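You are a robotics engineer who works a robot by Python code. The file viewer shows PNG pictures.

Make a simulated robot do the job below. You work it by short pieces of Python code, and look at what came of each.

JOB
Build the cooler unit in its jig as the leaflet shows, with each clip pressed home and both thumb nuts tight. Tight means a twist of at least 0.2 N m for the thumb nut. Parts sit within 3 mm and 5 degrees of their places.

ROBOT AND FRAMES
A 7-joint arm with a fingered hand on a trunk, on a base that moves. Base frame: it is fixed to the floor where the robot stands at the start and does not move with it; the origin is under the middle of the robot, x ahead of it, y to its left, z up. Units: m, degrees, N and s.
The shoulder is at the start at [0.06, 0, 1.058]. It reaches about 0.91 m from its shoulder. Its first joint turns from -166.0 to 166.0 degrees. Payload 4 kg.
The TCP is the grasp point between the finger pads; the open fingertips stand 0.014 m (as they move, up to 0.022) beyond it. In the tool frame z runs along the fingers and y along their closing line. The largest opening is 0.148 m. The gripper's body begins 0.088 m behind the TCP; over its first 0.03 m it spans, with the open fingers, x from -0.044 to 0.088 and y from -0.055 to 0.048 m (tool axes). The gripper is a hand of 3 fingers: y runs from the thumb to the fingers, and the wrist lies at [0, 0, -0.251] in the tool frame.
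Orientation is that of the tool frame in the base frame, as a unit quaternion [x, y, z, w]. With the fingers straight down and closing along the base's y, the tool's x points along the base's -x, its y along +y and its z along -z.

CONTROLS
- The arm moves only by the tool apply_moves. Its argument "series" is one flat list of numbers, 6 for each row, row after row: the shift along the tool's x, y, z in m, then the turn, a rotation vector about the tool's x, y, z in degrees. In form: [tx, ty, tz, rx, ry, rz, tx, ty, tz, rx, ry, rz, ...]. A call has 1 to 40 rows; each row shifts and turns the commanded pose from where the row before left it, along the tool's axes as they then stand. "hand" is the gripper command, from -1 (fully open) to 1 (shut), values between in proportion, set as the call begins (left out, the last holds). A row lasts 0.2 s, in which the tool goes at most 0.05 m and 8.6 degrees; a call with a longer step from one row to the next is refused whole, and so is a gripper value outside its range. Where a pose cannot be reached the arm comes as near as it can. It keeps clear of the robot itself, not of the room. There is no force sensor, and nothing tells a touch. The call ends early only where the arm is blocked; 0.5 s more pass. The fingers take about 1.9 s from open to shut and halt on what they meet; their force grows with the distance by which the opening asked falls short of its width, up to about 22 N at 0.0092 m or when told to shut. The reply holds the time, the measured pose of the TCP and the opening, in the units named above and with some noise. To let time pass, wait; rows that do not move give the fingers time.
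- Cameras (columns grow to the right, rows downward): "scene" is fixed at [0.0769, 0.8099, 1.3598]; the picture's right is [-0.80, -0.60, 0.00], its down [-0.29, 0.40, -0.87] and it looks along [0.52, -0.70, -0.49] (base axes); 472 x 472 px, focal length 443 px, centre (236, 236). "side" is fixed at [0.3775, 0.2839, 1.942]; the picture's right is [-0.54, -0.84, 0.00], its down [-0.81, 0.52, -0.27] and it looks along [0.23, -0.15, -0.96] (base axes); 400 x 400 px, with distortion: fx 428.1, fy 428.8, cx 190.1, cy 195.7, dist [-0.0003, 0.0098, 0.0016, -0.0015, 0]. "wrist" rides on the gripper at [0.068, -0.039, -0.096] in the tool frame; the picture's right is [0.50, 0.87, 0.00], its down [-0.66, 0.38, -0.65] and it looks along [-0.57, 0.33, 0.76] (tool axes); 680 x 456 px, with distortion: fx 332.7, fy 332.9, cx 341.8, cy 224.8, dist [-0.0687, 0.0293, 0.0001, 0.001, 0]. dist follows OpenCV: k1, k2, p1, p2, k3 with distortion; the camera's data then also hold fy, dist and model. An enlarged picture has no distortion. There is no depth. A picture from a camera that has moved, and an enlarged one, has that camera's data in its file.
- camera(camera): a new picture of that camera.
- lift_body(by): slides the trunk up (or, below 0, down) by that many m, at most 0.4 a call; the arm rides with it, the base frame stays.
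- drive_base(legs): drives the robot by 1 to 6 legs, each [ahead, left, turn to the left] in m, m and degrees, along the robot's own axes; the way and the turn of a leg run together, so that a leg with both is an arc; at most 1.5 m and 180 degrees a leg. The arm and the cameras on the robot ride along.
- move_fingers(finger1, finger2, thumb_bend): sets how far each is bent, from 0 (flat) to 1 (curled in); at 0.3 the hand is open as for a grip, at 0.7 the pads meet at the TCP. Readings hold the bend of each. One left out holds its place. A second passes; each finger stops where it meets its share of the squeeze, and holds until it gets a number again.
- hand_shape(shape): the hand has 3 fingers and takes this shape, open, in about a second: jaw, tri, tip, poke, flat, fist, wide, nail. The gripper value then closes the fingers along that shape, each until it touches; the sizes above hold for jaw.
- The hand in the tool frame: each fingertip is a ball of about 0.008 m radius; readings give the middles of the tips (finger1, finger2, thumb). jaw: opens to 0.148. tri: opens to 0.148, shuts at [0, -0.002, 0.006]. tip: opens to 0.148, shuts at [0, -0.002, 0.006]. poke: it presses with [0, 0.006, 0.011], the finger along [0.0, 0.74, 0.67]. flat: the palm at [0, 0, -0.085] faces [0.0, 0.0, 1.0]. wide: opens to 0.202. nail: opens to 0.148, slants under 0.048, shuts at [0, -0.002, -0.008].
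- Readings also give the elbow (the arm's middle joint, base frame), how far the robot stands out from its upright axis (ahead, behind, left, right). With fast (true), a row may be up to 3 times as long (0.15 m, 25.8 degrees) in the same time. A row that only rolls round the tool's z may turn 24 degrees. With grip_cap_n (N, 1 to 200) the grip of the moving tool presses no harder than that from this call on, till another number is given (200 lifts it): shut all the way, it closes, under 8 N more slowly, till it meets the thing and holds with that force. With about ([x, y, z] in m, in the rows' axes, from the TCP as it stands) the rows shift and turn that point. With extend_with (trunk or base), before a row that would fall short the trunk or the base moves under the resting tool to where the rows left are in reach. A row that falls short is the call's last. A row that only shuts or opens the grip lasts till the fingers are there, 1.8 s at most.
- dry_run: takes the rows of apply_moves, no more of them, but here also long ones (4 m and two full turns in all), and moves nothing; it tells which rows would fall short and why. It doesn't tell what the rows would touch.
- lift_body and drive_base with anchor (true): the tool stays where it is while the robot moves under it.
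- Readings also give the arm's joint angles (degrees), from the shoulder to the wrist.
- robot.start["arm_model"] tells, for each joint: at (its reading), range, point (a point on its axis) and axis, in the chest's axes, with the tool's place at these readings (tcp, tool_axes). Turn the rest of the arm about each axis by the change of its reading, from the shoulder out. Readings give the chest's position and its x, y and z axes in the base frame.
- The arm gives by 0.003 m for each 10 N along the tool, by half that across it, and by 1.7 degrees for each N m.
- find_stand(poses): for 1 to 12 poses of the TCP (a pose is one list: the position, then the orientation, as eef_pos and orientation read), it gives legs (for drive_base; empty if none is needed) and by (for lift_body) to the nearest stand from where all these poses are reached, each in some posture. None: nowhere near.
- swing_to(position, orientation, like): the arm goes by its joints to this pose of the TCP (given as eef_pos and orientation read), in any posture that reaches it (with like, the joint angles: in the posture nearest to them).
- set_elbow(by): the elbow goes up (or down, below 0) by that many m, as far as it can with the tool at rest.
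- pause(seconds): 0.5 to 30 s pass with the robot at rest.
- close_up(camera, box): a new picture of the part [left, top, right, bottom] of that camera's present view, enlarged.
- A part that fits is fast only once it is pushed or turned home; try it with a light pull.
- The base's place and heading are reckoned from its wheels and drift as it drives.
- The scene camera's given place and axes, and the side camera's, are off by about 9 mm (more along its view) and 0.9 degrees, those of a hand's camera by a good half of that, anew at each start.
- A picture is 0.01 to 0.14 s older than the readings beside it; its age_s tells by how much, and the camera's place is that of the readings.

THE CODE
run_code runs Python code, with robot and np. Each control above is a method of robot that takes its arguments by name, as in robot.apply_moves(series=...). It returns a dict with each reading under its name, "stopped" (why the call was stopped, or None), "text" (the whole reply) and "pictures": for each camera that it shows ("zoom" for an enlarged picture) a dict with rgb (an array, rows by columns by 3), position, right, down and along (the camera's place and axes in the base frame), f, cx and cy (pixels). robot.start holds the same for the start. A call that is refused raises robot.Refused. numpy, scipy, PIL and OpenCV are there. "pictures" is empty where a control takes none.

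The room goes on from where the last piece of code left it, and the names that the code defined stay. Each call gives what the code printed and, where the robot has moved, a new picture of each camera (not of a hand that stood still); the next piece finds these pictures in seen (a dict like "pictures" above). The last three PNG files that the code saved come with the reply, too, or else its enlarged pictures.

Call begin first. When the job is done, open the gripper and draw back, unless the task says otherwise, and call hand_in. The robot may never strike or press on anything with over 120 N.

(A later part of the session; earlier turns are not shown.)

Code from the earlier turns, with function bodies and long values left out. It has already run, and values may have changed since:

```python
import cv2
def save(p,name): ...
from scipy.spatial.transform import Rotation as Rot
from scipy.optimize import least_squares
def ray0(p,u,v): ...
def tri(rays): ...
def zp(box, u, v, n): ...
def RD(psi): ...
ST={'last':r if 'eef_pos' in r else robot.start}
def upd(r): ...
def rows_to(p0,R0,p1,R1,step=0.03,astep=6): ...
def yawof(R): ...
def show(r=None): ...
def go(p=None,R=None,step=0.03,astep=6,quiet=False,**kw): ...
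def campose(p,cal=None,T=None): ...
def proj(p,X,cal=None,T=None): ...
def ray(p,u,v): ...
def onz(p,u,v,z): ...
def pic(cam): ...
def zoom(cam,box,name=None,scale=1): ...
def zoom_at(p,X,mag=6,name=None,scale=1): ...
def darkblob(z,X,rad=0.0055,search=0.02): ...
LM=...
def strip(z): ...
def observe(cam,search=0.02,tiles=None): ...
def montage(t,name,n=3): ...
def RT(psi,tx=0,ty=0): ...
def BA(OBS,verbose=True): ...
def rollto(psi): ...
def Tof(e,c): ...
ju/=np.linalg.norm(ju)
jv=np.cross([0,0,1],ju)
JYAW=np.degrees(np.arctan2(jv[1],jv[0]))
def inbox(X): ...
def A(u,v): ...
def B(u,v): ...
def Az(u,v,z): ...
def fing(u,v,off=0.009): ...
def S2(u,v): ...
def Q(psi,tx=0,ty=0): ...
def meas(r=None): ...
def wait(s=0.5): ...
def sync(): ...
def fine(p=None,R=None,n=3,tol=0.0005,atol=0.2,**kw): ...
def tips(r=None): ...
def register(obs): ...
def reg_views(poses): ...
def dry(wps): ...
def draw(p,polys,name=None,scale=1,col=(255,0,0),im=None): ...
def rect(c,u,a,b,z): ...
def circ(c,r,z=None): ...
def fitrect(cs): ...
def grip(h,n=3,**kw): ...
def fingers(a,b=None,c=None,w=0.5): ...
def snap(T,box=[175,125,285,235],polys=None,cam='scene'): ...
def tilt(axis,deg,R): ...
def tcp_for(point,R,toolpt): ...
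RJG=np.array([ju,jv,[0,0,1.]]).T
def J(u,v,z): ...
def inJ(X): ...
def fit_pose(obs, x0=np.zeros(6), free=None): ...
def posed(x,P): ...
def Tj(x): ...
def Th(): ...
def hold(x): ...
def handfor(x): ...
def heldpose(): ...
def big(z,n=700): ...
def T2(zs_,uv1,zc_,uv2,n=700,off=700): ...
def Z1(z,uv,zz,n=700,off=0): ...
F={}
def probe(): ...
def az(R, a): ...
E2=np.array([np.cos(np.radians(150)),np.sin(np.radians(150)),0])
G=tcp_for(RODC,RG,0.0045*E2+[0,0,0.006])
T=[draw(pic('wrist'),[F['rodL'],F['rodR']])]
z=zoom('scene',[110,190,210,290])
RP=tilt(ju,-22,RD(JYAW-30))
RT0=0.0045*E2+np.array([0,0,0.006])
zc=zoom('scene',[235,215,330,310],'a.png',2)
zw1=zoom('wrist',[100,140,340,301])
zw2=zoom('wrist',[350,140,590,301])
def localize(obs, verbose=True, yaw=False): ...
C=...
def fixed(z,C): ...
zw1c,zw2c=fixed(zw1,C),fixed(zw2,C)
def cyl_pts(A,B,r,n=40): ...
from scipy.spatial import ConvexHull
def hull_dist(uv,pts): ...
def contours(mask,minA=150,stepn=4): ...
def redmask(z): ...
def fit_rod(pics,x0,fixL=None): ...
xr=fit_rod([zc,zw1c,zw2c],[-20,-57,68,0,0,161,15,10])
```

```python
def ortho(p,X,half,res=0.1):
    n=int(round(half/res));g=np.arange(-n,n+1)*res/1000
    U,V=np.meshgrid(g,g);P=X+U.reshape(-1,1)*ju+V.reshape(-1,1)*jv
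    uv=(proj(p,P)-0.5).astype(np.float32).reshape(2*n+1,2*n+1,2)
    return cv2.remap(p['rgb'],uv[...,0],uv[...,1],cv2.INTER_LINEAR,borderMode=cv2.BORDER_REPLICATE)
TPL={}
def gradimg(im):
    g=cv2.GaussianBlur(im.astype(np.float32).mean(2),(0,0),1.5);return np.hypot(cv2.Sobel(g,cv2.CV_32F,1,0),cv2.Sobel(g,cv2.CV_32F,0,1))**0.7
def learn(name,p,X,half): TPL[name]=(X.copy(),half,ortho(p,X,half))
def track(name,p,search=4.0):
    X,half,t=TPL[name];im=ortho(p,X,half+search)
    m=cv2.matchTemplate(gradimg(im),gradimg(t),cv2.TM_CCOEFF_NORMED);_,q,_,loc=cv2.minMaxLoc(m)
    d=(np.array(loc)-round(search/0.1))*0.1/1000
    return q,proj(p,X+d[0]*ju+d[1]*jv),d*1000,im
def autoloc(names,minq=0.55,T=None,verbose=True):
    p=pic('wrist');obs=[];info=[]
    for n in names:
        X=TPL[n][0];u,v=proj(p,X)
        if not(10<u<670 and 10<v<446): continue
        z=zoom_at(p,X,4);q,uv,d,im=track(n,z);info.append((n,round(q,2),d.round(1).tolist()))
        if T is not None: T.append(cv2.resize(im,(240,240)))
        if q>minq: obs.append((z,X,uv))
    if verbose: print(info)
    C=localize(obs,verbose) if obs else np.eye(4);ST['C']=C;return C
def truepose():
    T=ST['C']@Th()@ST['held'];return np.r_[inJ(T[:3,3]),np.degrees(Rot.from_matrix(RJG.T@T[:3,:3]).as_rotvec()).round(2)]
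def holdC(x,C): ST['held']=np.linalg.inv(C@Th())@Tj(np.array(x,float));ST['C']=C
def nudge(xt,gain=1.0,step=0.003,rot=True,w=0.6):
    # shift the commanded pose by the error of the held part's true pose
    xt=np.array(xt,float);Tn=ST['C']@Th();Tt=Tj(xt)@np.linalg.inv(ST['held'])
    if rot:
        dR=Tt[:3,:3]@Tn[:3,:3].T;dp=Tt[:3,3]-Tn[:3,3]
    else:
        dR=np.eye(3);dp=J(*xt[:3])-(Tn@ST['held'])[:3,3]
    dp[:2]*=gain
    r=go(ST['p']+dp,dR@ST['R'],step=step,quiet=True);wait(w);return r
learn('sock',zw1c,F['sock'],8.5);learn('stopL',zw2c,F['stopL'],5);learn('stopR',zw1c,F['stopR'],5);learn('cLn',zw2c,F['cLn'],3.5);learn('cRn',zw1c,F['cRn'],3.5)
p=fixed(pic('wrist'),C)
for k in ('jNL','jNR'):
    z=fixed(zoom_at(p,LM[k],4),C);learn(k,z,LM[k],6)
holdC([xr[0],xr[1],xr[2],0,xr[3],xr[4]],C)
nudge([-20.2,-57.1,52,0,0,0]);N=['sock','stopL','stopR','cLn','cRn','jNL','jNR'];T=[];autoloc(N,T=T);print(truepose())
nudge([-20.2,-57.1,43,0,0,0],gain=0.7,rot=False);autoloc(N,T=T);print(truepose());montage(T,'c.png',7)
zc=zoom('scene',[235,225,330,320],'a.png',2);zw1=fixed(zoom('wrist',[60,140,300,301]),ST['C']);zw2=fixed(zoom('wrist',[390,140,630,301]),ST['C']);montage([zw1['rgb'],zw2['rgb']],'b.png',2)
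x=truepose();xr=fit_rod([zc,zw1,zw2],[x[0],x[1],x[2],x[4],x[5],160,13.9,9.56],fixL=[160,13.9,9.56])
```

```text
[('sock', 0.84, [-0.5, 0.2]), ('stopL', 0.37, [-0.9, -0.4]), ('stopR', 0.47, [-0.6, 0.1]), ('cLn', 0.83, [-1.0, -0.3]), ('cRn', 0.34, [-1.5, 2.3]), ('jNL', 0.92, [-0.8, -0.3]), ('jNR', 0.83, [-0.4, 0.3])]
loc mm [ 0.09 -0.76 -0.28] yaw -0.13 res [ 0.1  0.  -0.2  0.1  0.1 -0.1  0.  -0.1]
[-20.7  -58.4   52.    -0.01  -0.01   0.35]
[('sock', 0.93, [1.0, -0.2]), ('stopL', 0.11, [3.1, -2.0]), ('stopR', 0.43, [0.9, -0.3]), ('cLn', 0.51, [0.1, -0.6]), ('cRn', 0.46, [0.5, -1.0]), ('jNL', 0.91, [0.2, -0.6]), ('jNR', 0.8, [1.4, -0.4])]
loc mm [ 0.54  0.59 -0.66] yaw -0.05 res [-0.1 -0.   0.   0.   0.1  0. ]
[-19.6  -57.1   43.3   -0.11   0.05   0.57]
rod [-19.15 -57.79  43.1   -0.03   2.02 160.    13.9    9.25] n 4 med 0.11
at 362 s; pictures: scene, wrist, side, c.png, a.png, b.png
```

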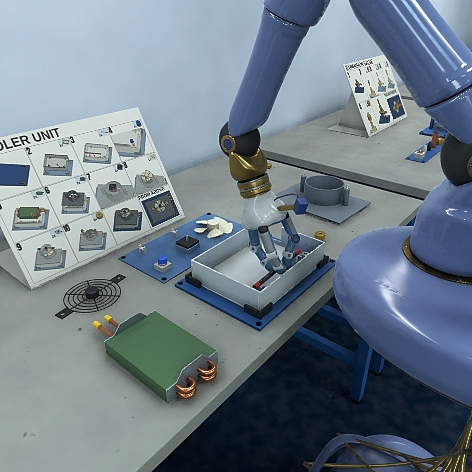

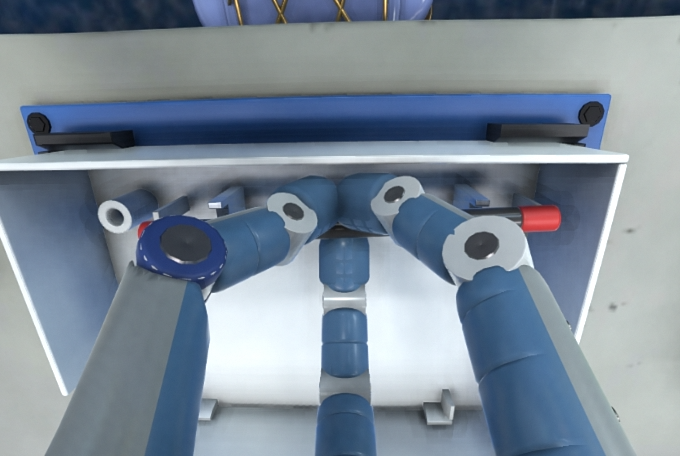

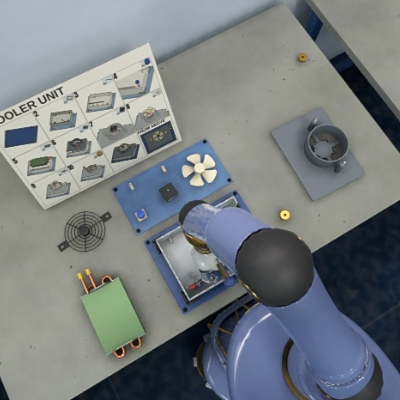

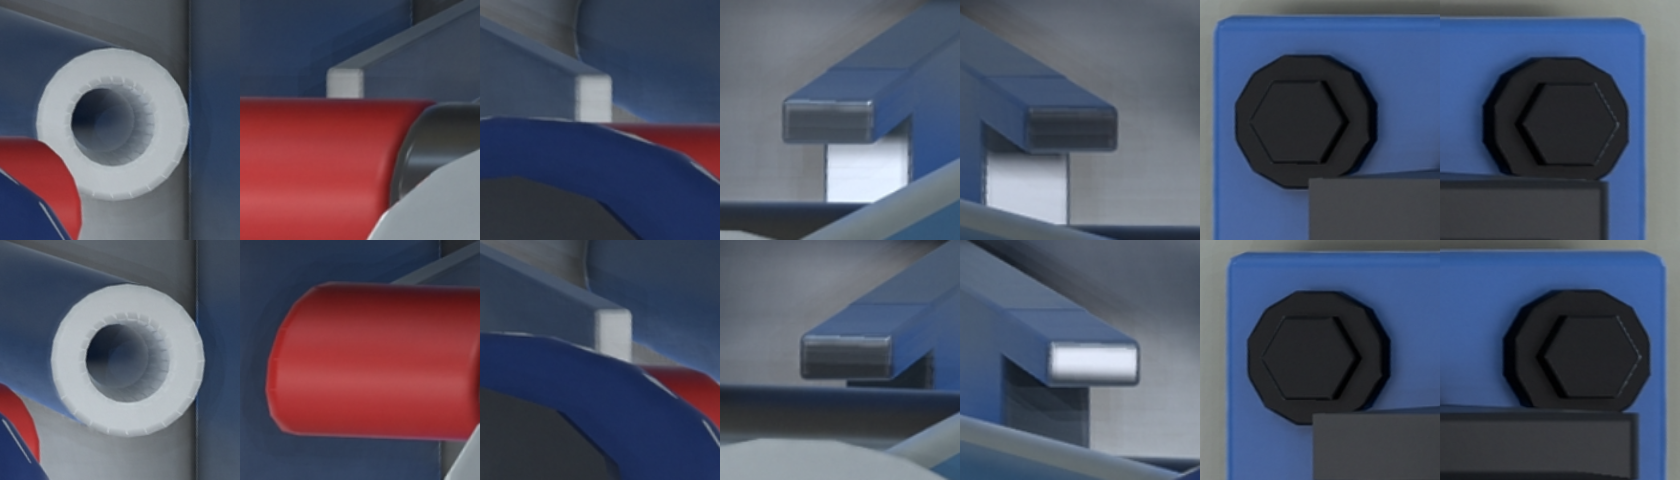

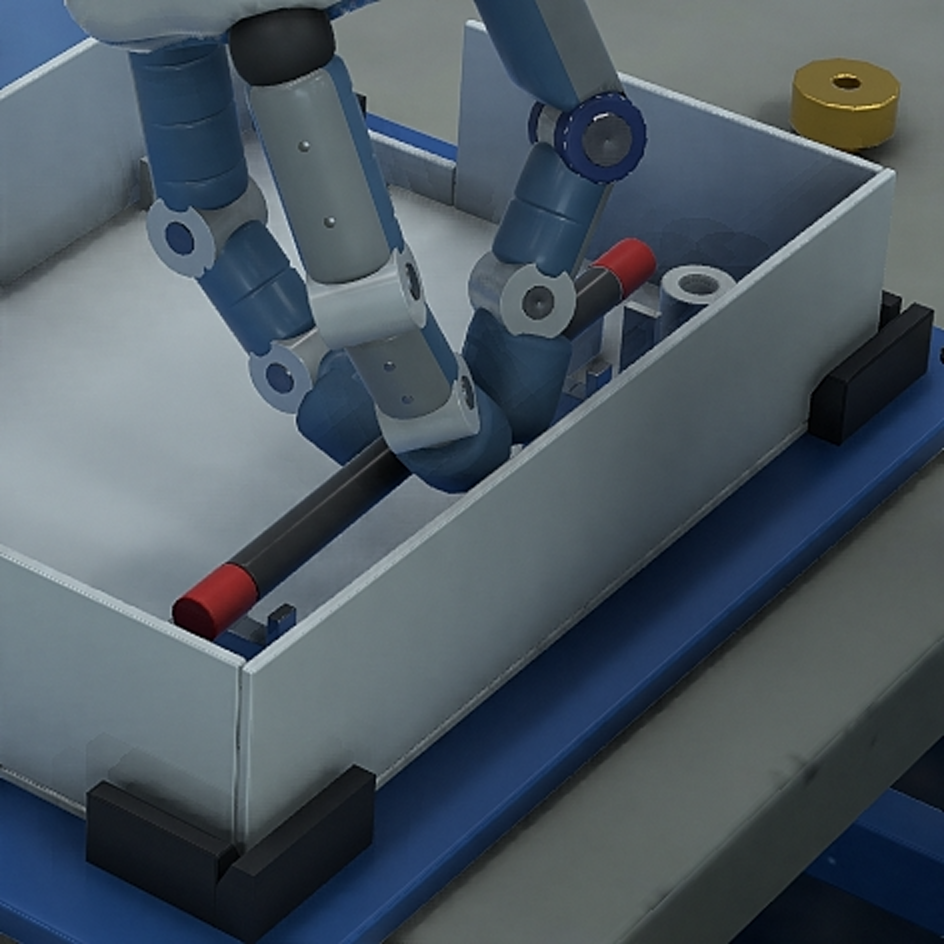

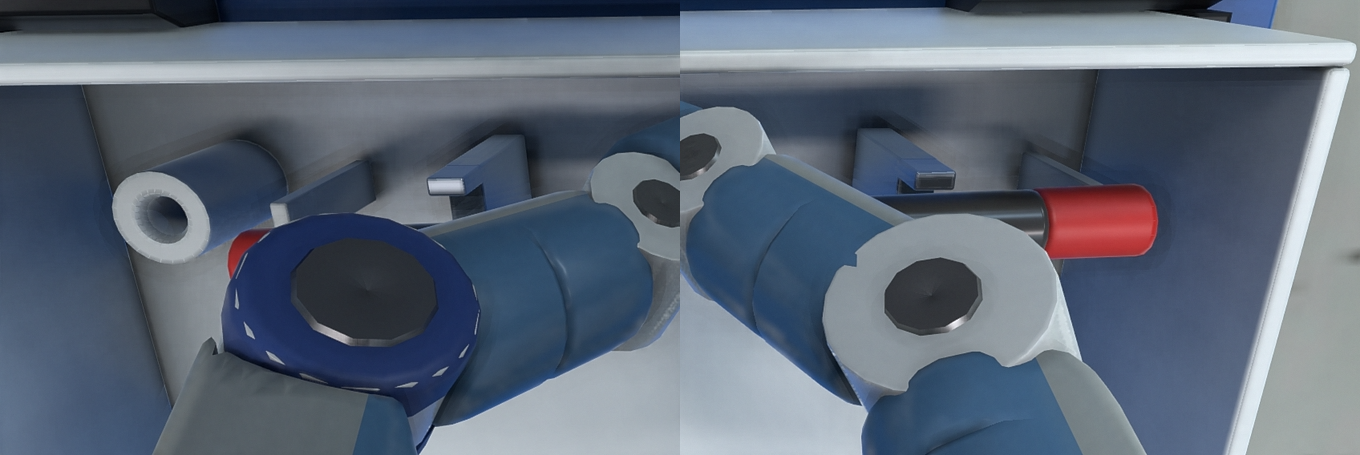

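```python
def rodcheck(show_=True):
    autoloc(['sock','jNL','jNR'],verbose=False)
    zc=zoom('scene',[235,225,330,320],'a.png' if show_ else None,2);zw1=fixed(zoom('wrist',[60,140,300,301]),ST['C']);zw2=fixed(zoom('wrist',[390,140,630,301]),ST['C'])
    if show_: montage([zw1['rgb'],zw2['rgb']],'b.png',2)
    x=truepose();xr=fit_rod([zc,zw1,zw2],[x[0],x[1],x[2],x[4],x[5],160,13.9,9.56],fixL=[160,13.9,9.56])
    holdC([xr[0],xr[1],xr[2],0,xr[3],xr[4]],ST['C']);return xr
holdC([xr[0],xr[1],xr[2],0,xr[3],xr[4]],ST['C'])
nudge([-20.2,-57.1,41,0,0,0],gain=0.8);xr=rodcheck(False)
nudge([-20.2,-57.1,38.5,0,0,0],gain=0.6);xr=rodcheck()
```

```text
rod [-19.54 -57.16  41.91  -0.63  -1.16 160.    13.9    9.23] n 4 med 0.13
rod [-20.5  -56.25  37.9   -0.14  -0.13 160.    13.9    9.21] n 4 med 0.14
at 364 s; pictures: scene, wrist, side, a.png, b.png
```

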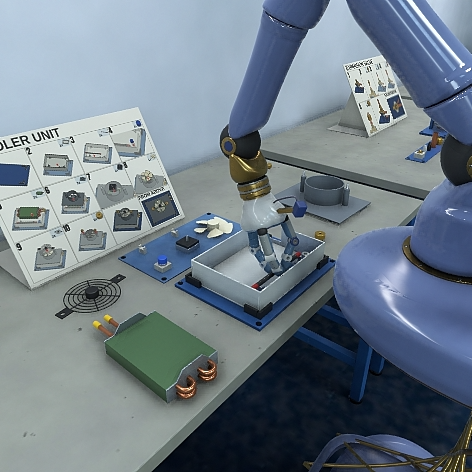

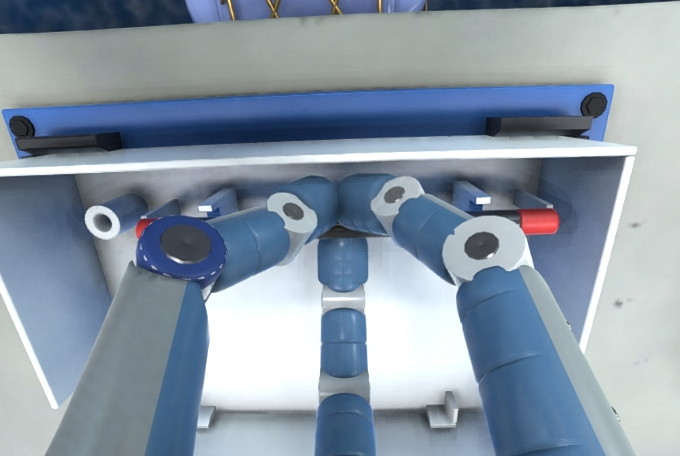

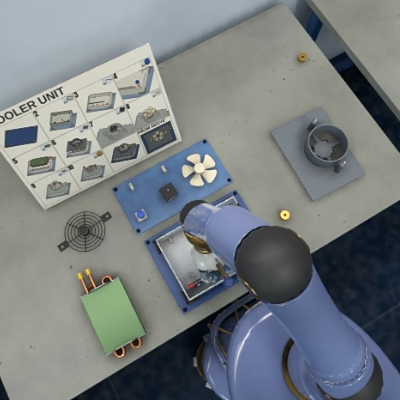

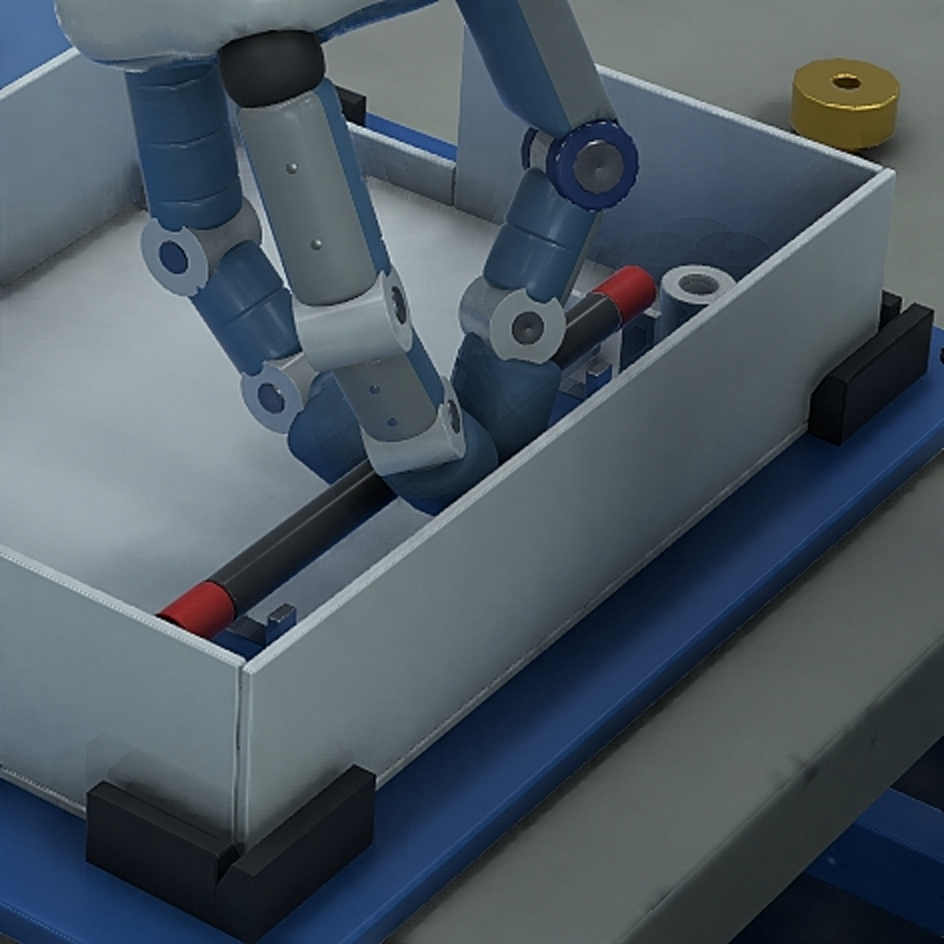

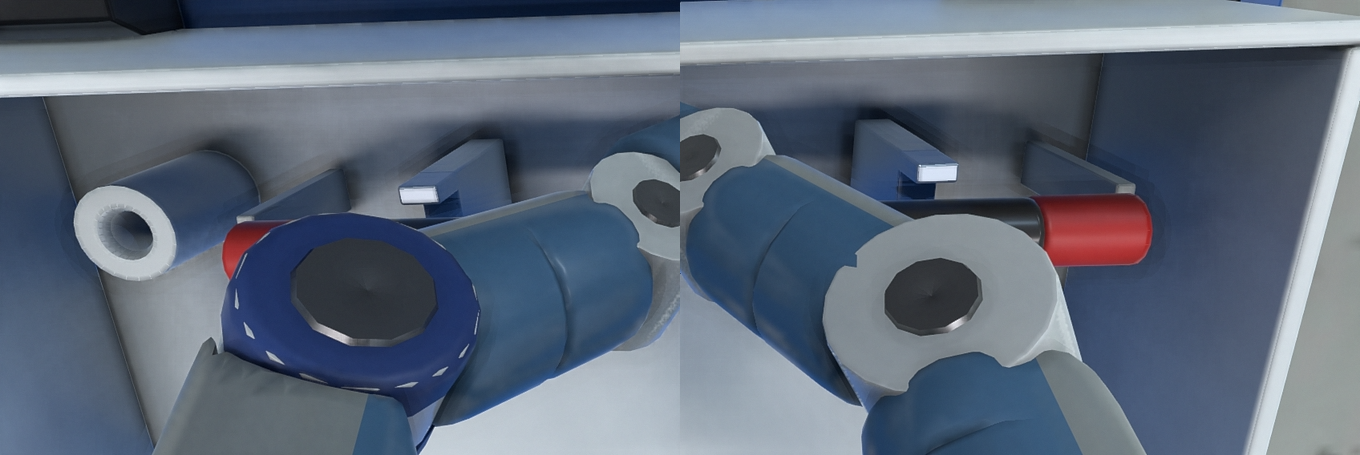

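```python
nudge([-20.2,-57.1,34.5,0,0,0],gain=0.6,rot=False,step=0.002);xr=rodcheck(False)
nudge([-20.2,-57.1,30.3,0,0,0],gain=0.5,rot=False,step=0.002);xr=rodcheck();show()
```

```text
rod [-20.66 -57.2   35.44  -0.07  -0.35 160.    13.9    9.24] n 3 med 0.07
rod [-20.11 -56.55  31.45  -0.62   0.12 160.    13.9    9.01] n 4 med 0.13
t 367.3 pos [0.4457 0.1624 0.8663] yaw -32.1 err mm [-0.5 -3.6  1. ] deg [ 0.2 -0.1  0.3] w 0.0083 q [-14.2, 37.5, -5.8, 121.7, 10.2, 43.2, -55.3]
at 367 s; pictures: scene, wrist, side, a.png, b.png
```

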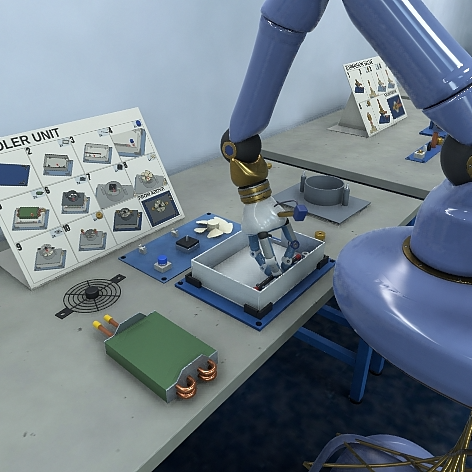

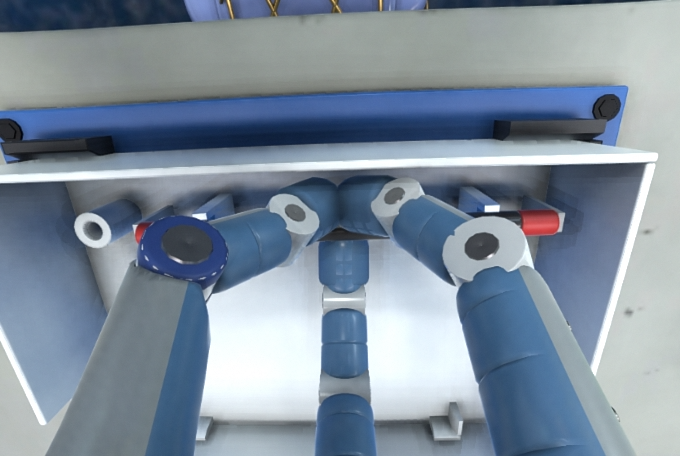

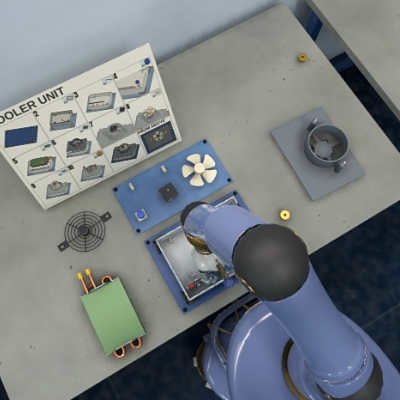

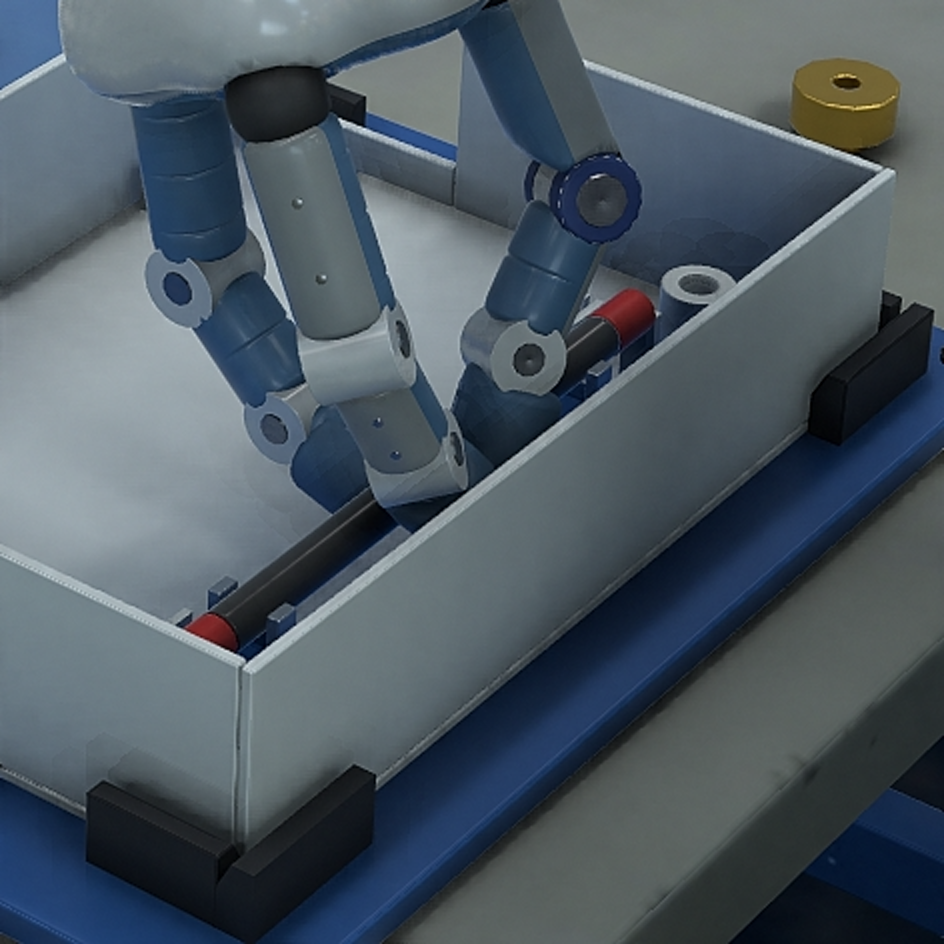

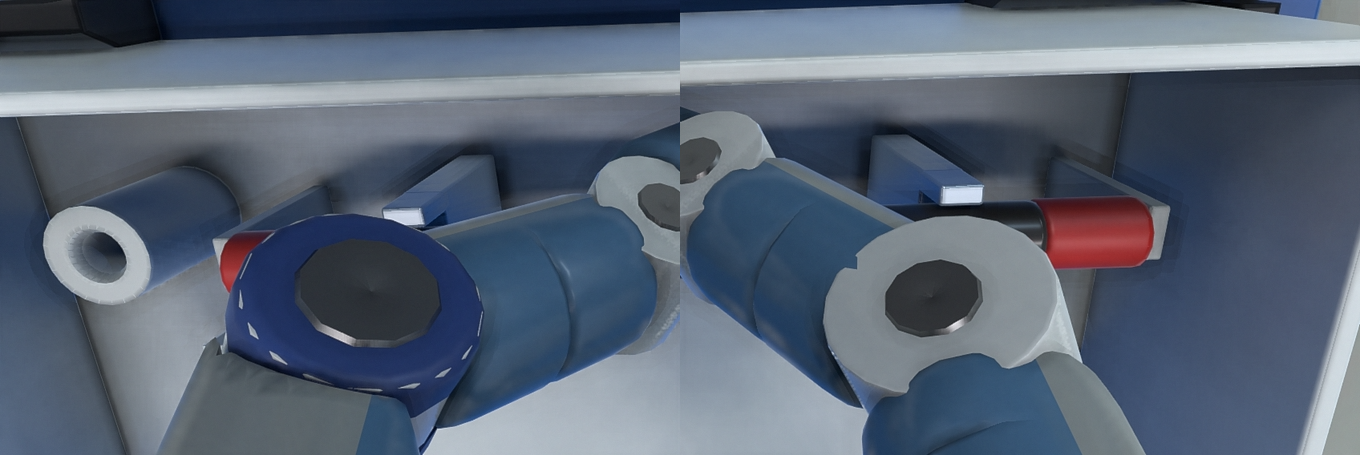

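```python
p_in=ST['p'].copy()
for dz in (-0.003,-0.006):
    go(p_in+[0,0,dz],step=0.0015);wait();xr=rodcheck(False);print(ST['last']['fingertips'])
for dz in (0.0,0.003):
    go(p_in+[0,0,dz],step=0.0015);wait();xr=rodcheck(dz>0);print(ST['last']['fingertips'])
```

```text
t 367.9 pos [0.4446 0.1643 0.8661] yaw -32.1 err mm [-1.6 -1.7  3.8] deg [0.2 0.  0.3] w 0.0087 q [-14.2, 37.8, -5.7, 121.5, 10.3, 43.1, -55.3]
rod [-20.23 -56.56  31.21  -0.65   0.01 160.    13.9    9.05] n 4 med 0.1
[[0.0064, 0.0017, 0.0034], [-0.0131, 0.0081, 0.0047], [0.0004, -0.0084, 0.0038]]
t 369.2 pos [0.4467 0.1641 0.8643] yaw -32.3 err mm [ 0.5 -1.9  5. ] deg [ 0.2 -0.1  0.2] w 0.0097 q [-14.3, 38.0, -5.7, 121.5, 10.3, 43.0, -55.1]
rod [-20.2  -56.58  31.02  -0.48  -0.01 160.    13.9    9.05] n 4 med 0.1
[[0.0064, 0.0017, 0.0034], [-0.0131, 0.0081, 0.0047], [0.0004, -0.0084, 0.0038]]
t 370.9 pos [0.4469 0.1638 0.8655] yaw -32.3 err mm [ 0.7 -2.2  0.2] deg [ 0.3 -0.1  0.2] w 0.0084 q [-14.1, 37.7, -5.7, 121.6, 10.2, 43.2, -55.3]
rod [-20.   -56.24  31.03  -0.55   0.18 160.    13.9    9.05] n 4 med 0.12
[[0.0064, 0.0017, 0.0034], [-0.0133, 0.0082, 0.0061], [0.0004, -0.0084, 0.0038]]
t 372.2 pos [0.4457 0.1631 0.8687] yaw -32.3 err mm [-0.5 -2.9  0.4] deg [ 0.3 -0.1  0.2] w 0.0083 q [-14.1, 37.3, -5.7, 121.6, 10.1, 43.6, -55.2]
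rod [-19.7  -56.04  32.45  -0.17   0.34 160.    13.9    9.05] n 4 med 0.1
[[0.007, 0.0006, 0.0049], [-0.0133, 0.0082, 0.0061], [0.0004, -0.0084, 0.0038]]
at 373 s; pictures: scene, wrist, side, a.png, b.png
```

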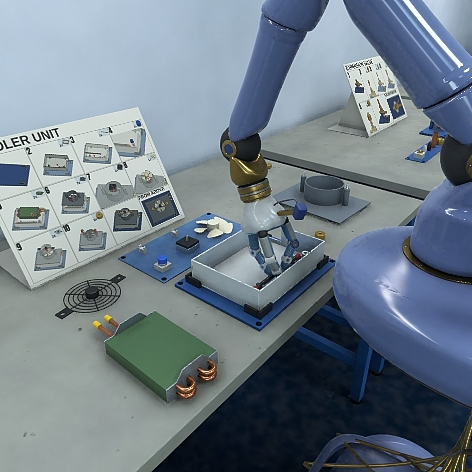

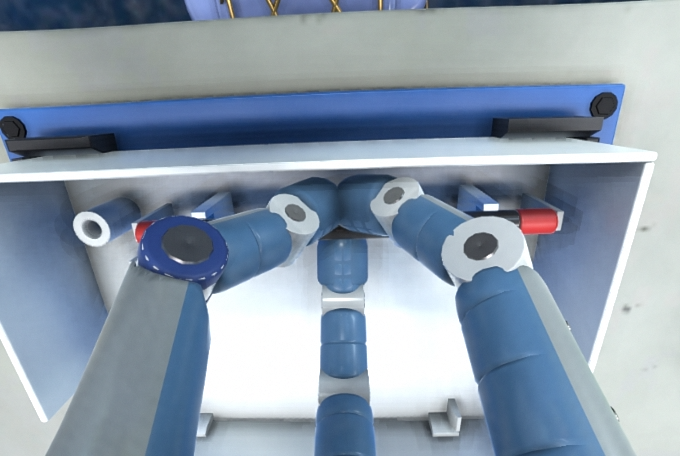

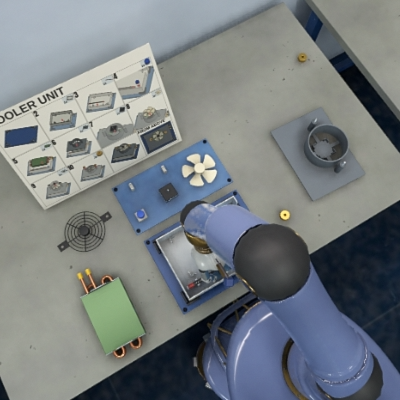

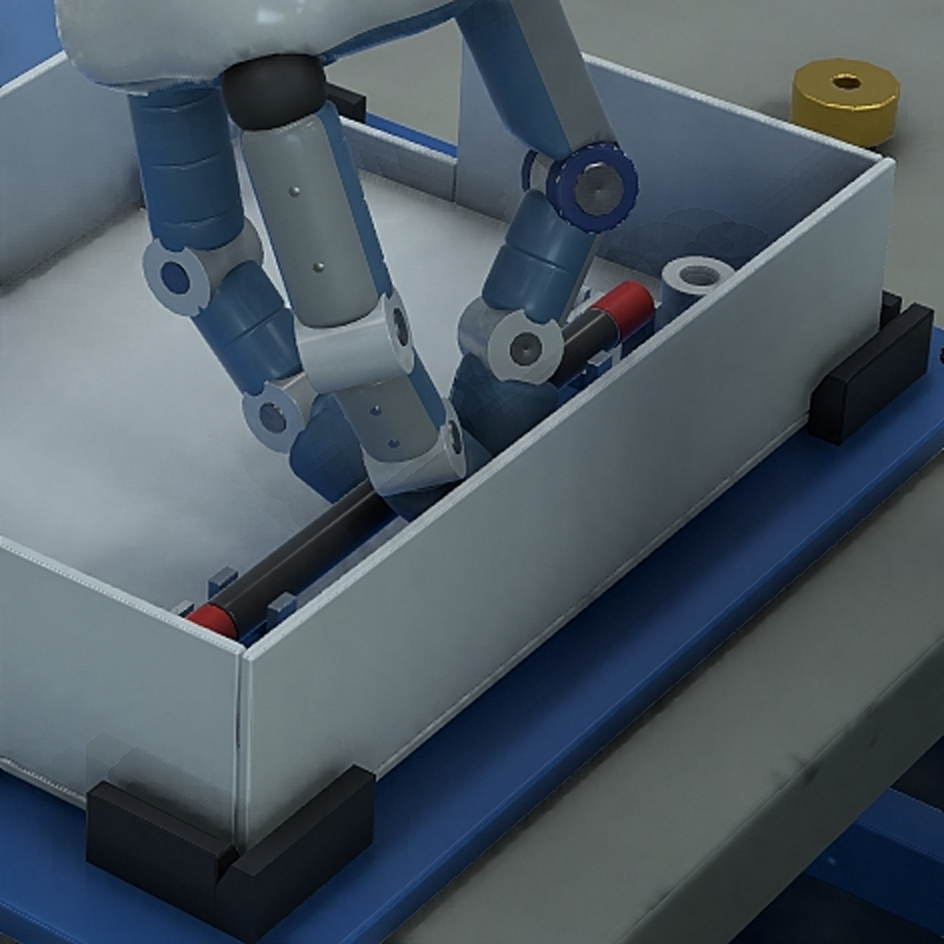

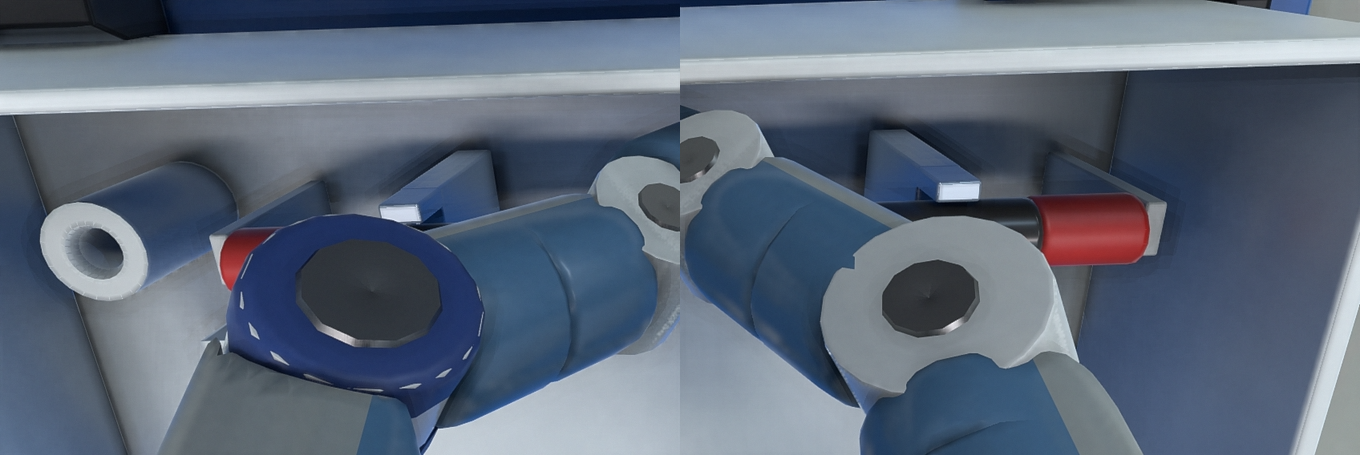

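```python
go(p_in+[0,0,-0.002],step=0.0015);wait()
grip(0.7,n=5)
go(ST['p']+0.001*jv+[0,0,0.012],step=0.003,quiet=True);go(ST['p']+0.02*jv+[0,0,0.06],step=0.012,quiet=True)
go([0.60,0.23,0.97],JYAW-30,hand=0.4);wait()
zc=zoom('scene',[185,205,335,335],'a.png',2)
```

```text
t 373.6 pos [0.4447 0.1639 0.8657] yaw -32.3 err mm [-1.5 -2.1  2.4] deg [ 0.3 -0.   0.2] w 0.0082 q [-14.1, 37.7, -5.6, 121.5, 10.1, 43.2, -55.2]
w 0.0226 tips [[16.8, 9.9, 4.5], [-14.7, 8.6, 5.8], [0.1, -19.2, 6.2]]
t 381.6 pos [0.5998 0.2258 0.9694] yaw -32.0 err mm [-0.2 -4.2 -0.6] deg [0.3 0.3 0.2] w 0.0446 q [-21.8, 29.8, -7.8, 104.2, 5.6, 46.6, -46.4]
at 382 s; pictures: scene, wrist, side, a.png
```

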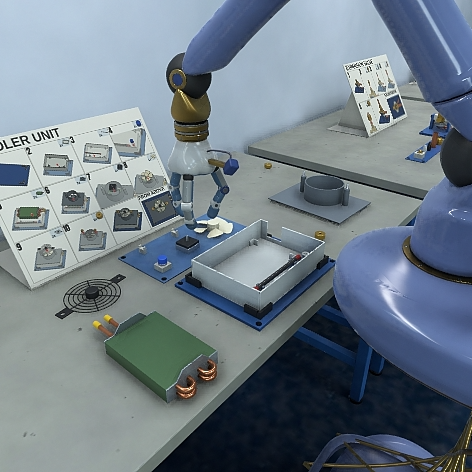

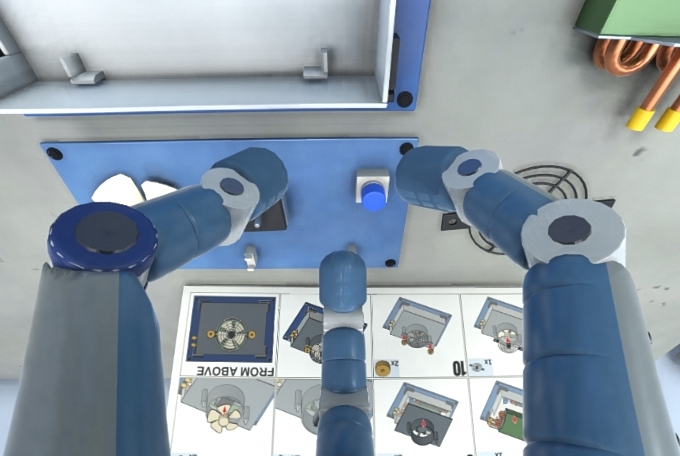

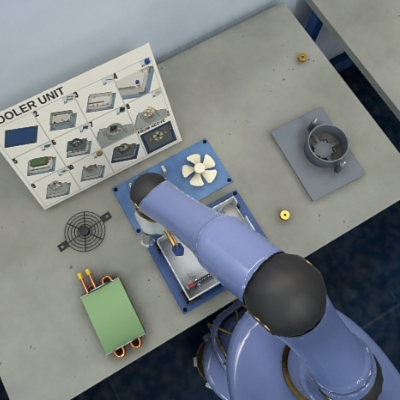

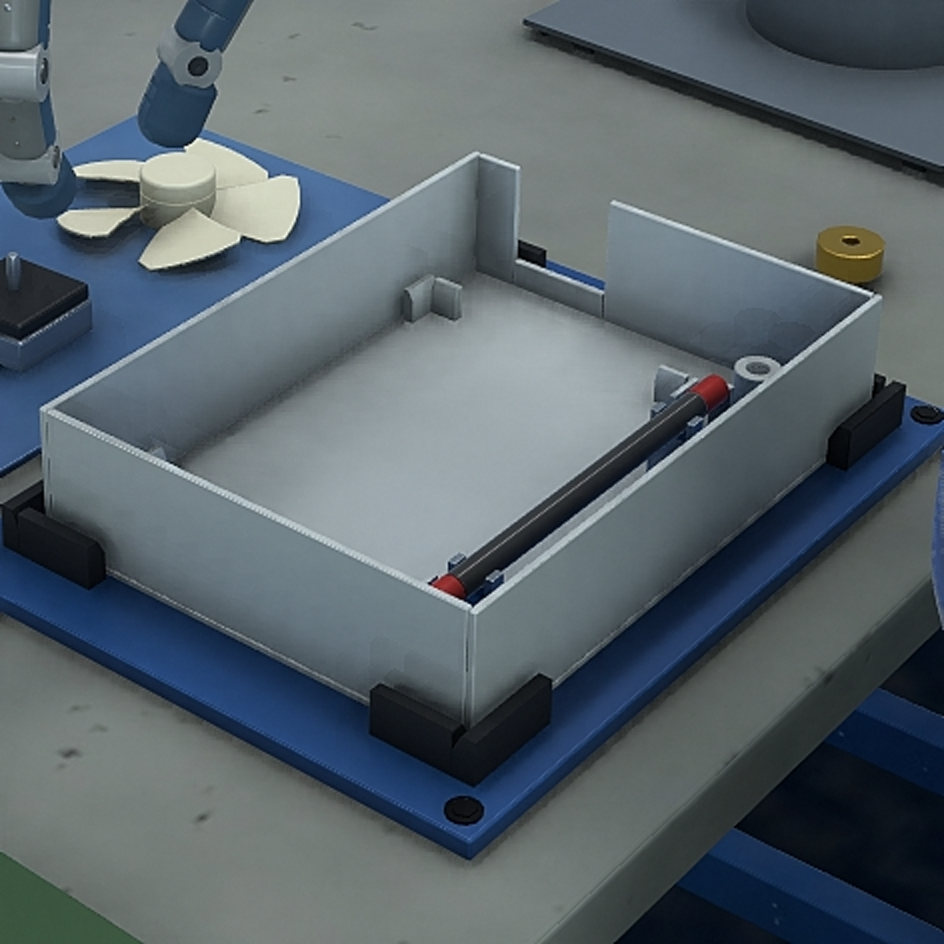

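```python
def rebias(g=0.6):
    pm,Rm=meas();ST['p']=ST['p']+g*(pm-ST['p']);ST['R']=Rot.from_rotvec(g*Rot.from_matrix(Rm@ST['R'].T).as_rotvec()).as_matrix()@ST['R']
rebias(0.75)
upd(robot.hand_shape(shape='poke'));wait(1);tp=np.array(ST['last']['fingertips'][2]);print(ST['last']['fingertips'])
RK=RD(JYAW)
def tip_to(X,R,tp,**kw): return go(tcp_for(X,R,tp),R,**kw)
tip_to(J(-70,-57,110),RK,tp);tip_to(J(-70,-57,52),RK,tp,step=0.008);wait()
autoloc(['sock','jNL','jNR']);print(inJ(ST['C'][:3,:3]@tips()[2]+ST['C'][:3,3]))
zc=zoom('scene',[215,235,310,330],'a.png',2)
```

```text
[[0.0171, 0.0096, -0.0315], [-0.0158, 0.0087, -0.0322], [-0.0003, 0.0, 0.0055]]
t 386.3 pos [0.4511 0.2119 0.943 ] yaw -2.2 err mm [-0.6 -1.1 -0.8] deg [-0.  -0.2  0.1] w 0.0 q [-21.0, 14.7, 0.1, 136.3, -0.6, 28.8, -65.9]
t 388.2 pos [0.4513 0.2156 0.887 ] yaw -2.1 err mm [-0.4  2.6  1.2] deg [-0.2 -0.1  0.2] w 0.0 q [-21.3, 25.0, 0.3, 136.7, -1.1, 18.4, -64.7]
[('jNL', 0.83, [0.5, -0.5])]
loc mm [0.5  0.43 0.06] yaw -0.01 res [0. 0.]
[-73.  -57.   53.6]
at 389 s; pictures: scene, wrist, side, a.png
```

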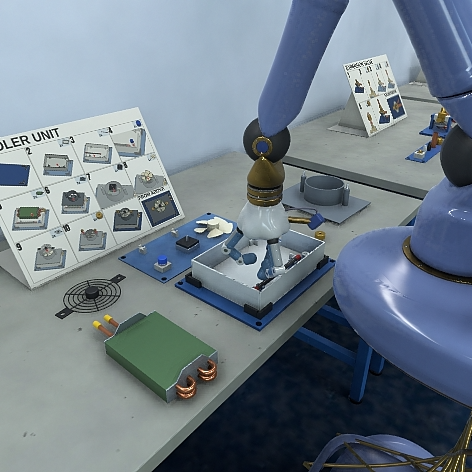

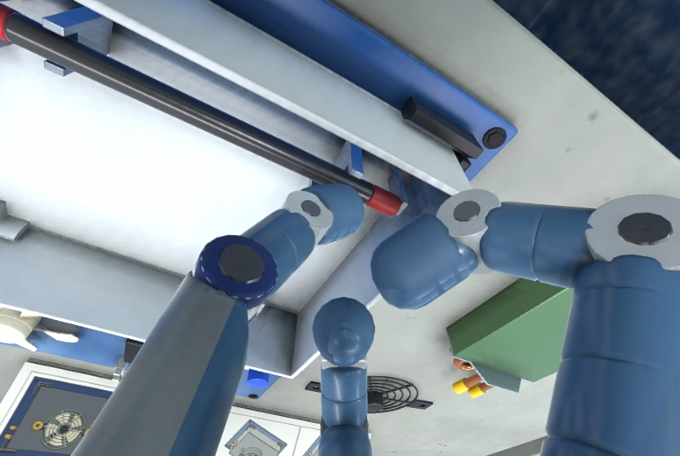

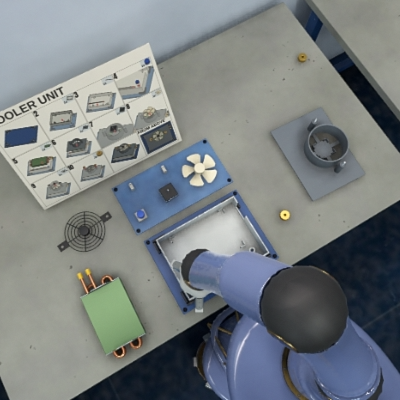

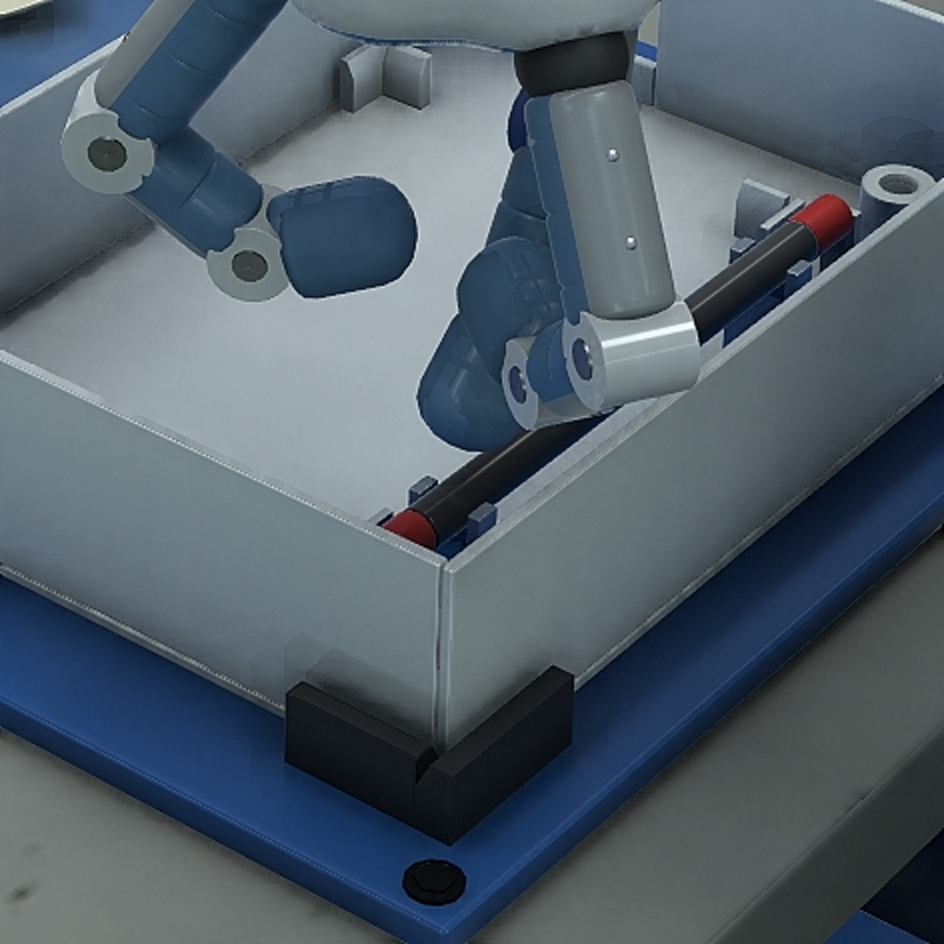

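```python
T=[]
for u in (-70,31):
    tip_to(J(u,-57,54),RK,tp,step=0.015,quiet=True);wait()
    e=inJ(tips()[2]);print(e);dv=-56.8-e[1]
    for zz in (43,39,35.5):
        tip_to(J(u,-57+dv*0.7,zz),RK,tp,step=0.002,quiet=True);wait();print(zz,'tip',inJ(tips()[2]),'tool',ST['last']['fingertips'][2],'err',((meas()[0]-ST['p'])*1000).round(1))
    snap(T,[225,225,335,335])
    tip_to(J(u,-57,54),RK,tp,step=0.004,quiet=True)
tip_to(J(31,-50,120),RK,tp,step=0.015)
montage(T,'a.png',2)
```

```text
[-71.8 -57.   55.6]
43 tip [-72.1 -57.4  44.8] tool [-0.0003, 0.0, 0.0055] err [-0.5  2.1  1.8]
39 tip [-71.5 -58.7  45.4] tool [-0.0001, 0.0013, 0.0045] err [-1.7  0.3  5.4]
35.5 tip [-72.  -58.7  41.8] tool [-0.0001, 0.0022, 0.0058] err [-1.7 -0.2  6.6]
[ 28.  -58.7  57. ]
43 tip [ 28.6 -57.   43.9] tool [0.0004, 0.0006, 0.006] err [-0.6  1.8  1.4]
39 tip [ 28.9 -57.9  43.6] tool [-0.0004, 0.0007, 0.0068] err [-2.3  1.5  5.9]
35.5 tip [ 30.1 -57.5  42.8] tool [-0.0003, 0.0007, 0.0052] err [-1.8  0.3  7. ]
t 405.3 pos [0.4519 0.1143 0.9559] yaw -2.3 err mm [-2.9  2.5  2.1] deg [-0.2 -0.1 -0.1] w 0.0 q [-0.1, 10.4, 2.5, 139.7, -1.3, 29.8, -83.6]
at 405 s; pictures: scene, wrist, side, a.png
```

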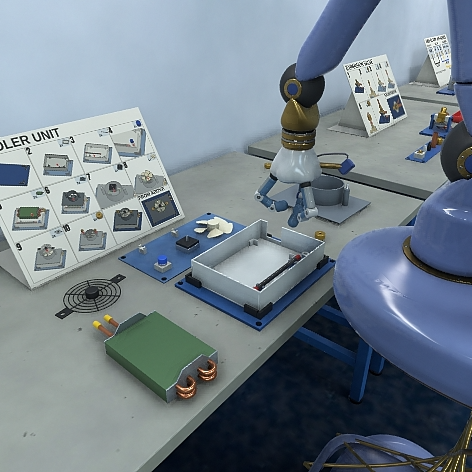

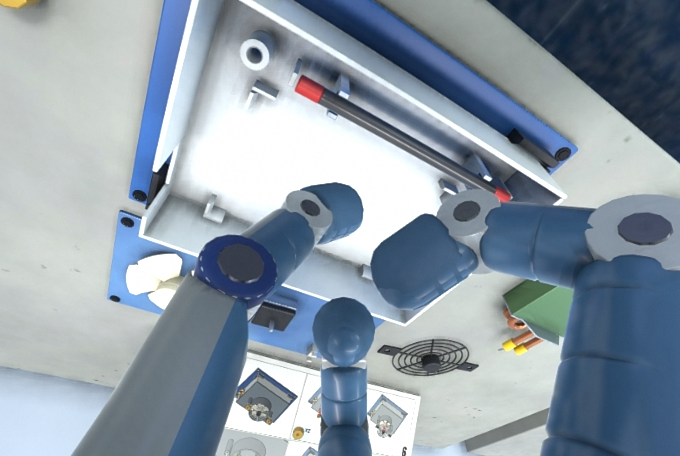

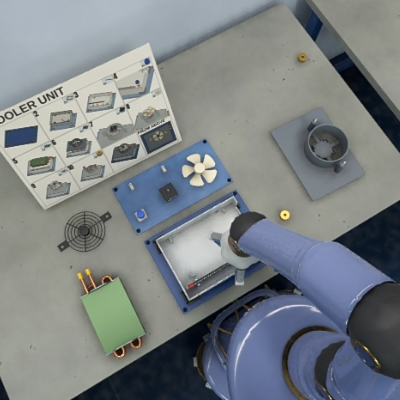

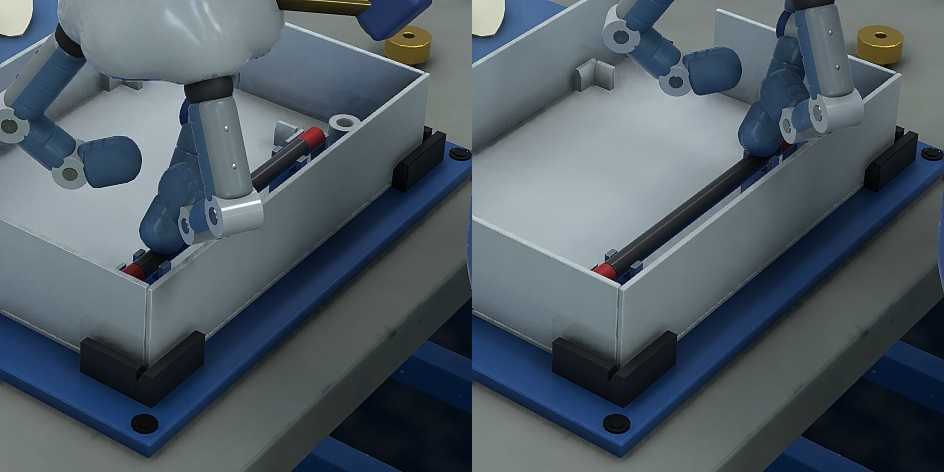

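```python
rebias(0.6)
upd(robot.hand_shape(shape='jaw'))
dcor=(ju-jv)/np.sqrt(2)
RC=tilt(np.cross(dcor,[0,0,1]),12,RD(JYAW-45));print(RC[:,2],dcor)
CAPG=F['capTop']-[0,0,0.006]
go(tcp_for(CAPG+[0,0,0.10],RC,[0,0,0.006]),RC,hand=0.45)
go(tcp_for(CAPG+[0,0,0.025],RC,[0,0,0.006]),step=0.008);wait(1)
p=pic('wrist');z=zoom_at(p,F['capTop'],3);draw(z,[circ(F['capTop'],0.0094),circ(F['capTop'],0.010,0.8343)],'a.png',1.4)
```

```text
[-0.1526 -0.1412 -0.9781] [-0.7342 -0.679   0.    ]
t 408.5 pos [0.6799 0.2502 0.954 ] yaw -47.0 err mm [-1.3  0.2  2. ] deg [0.2 0.3 0.2] w 0.0409 q [-21.8, 51.8, -7.2, 67.2, 0.8, 72.3, -26.0]
t 410.9 pos [0.6819 0.2531 0.8776] yaw -46.9 err mm [0.7 3.1 0.6] deg [0.4 0.1 0.3] w 0.0409 q [-21.6, 58.9, -6.4, 67.8, 0.9, 64.4, -25.3]
at 412 s; pictures: scene, wrist, side, a.png
```

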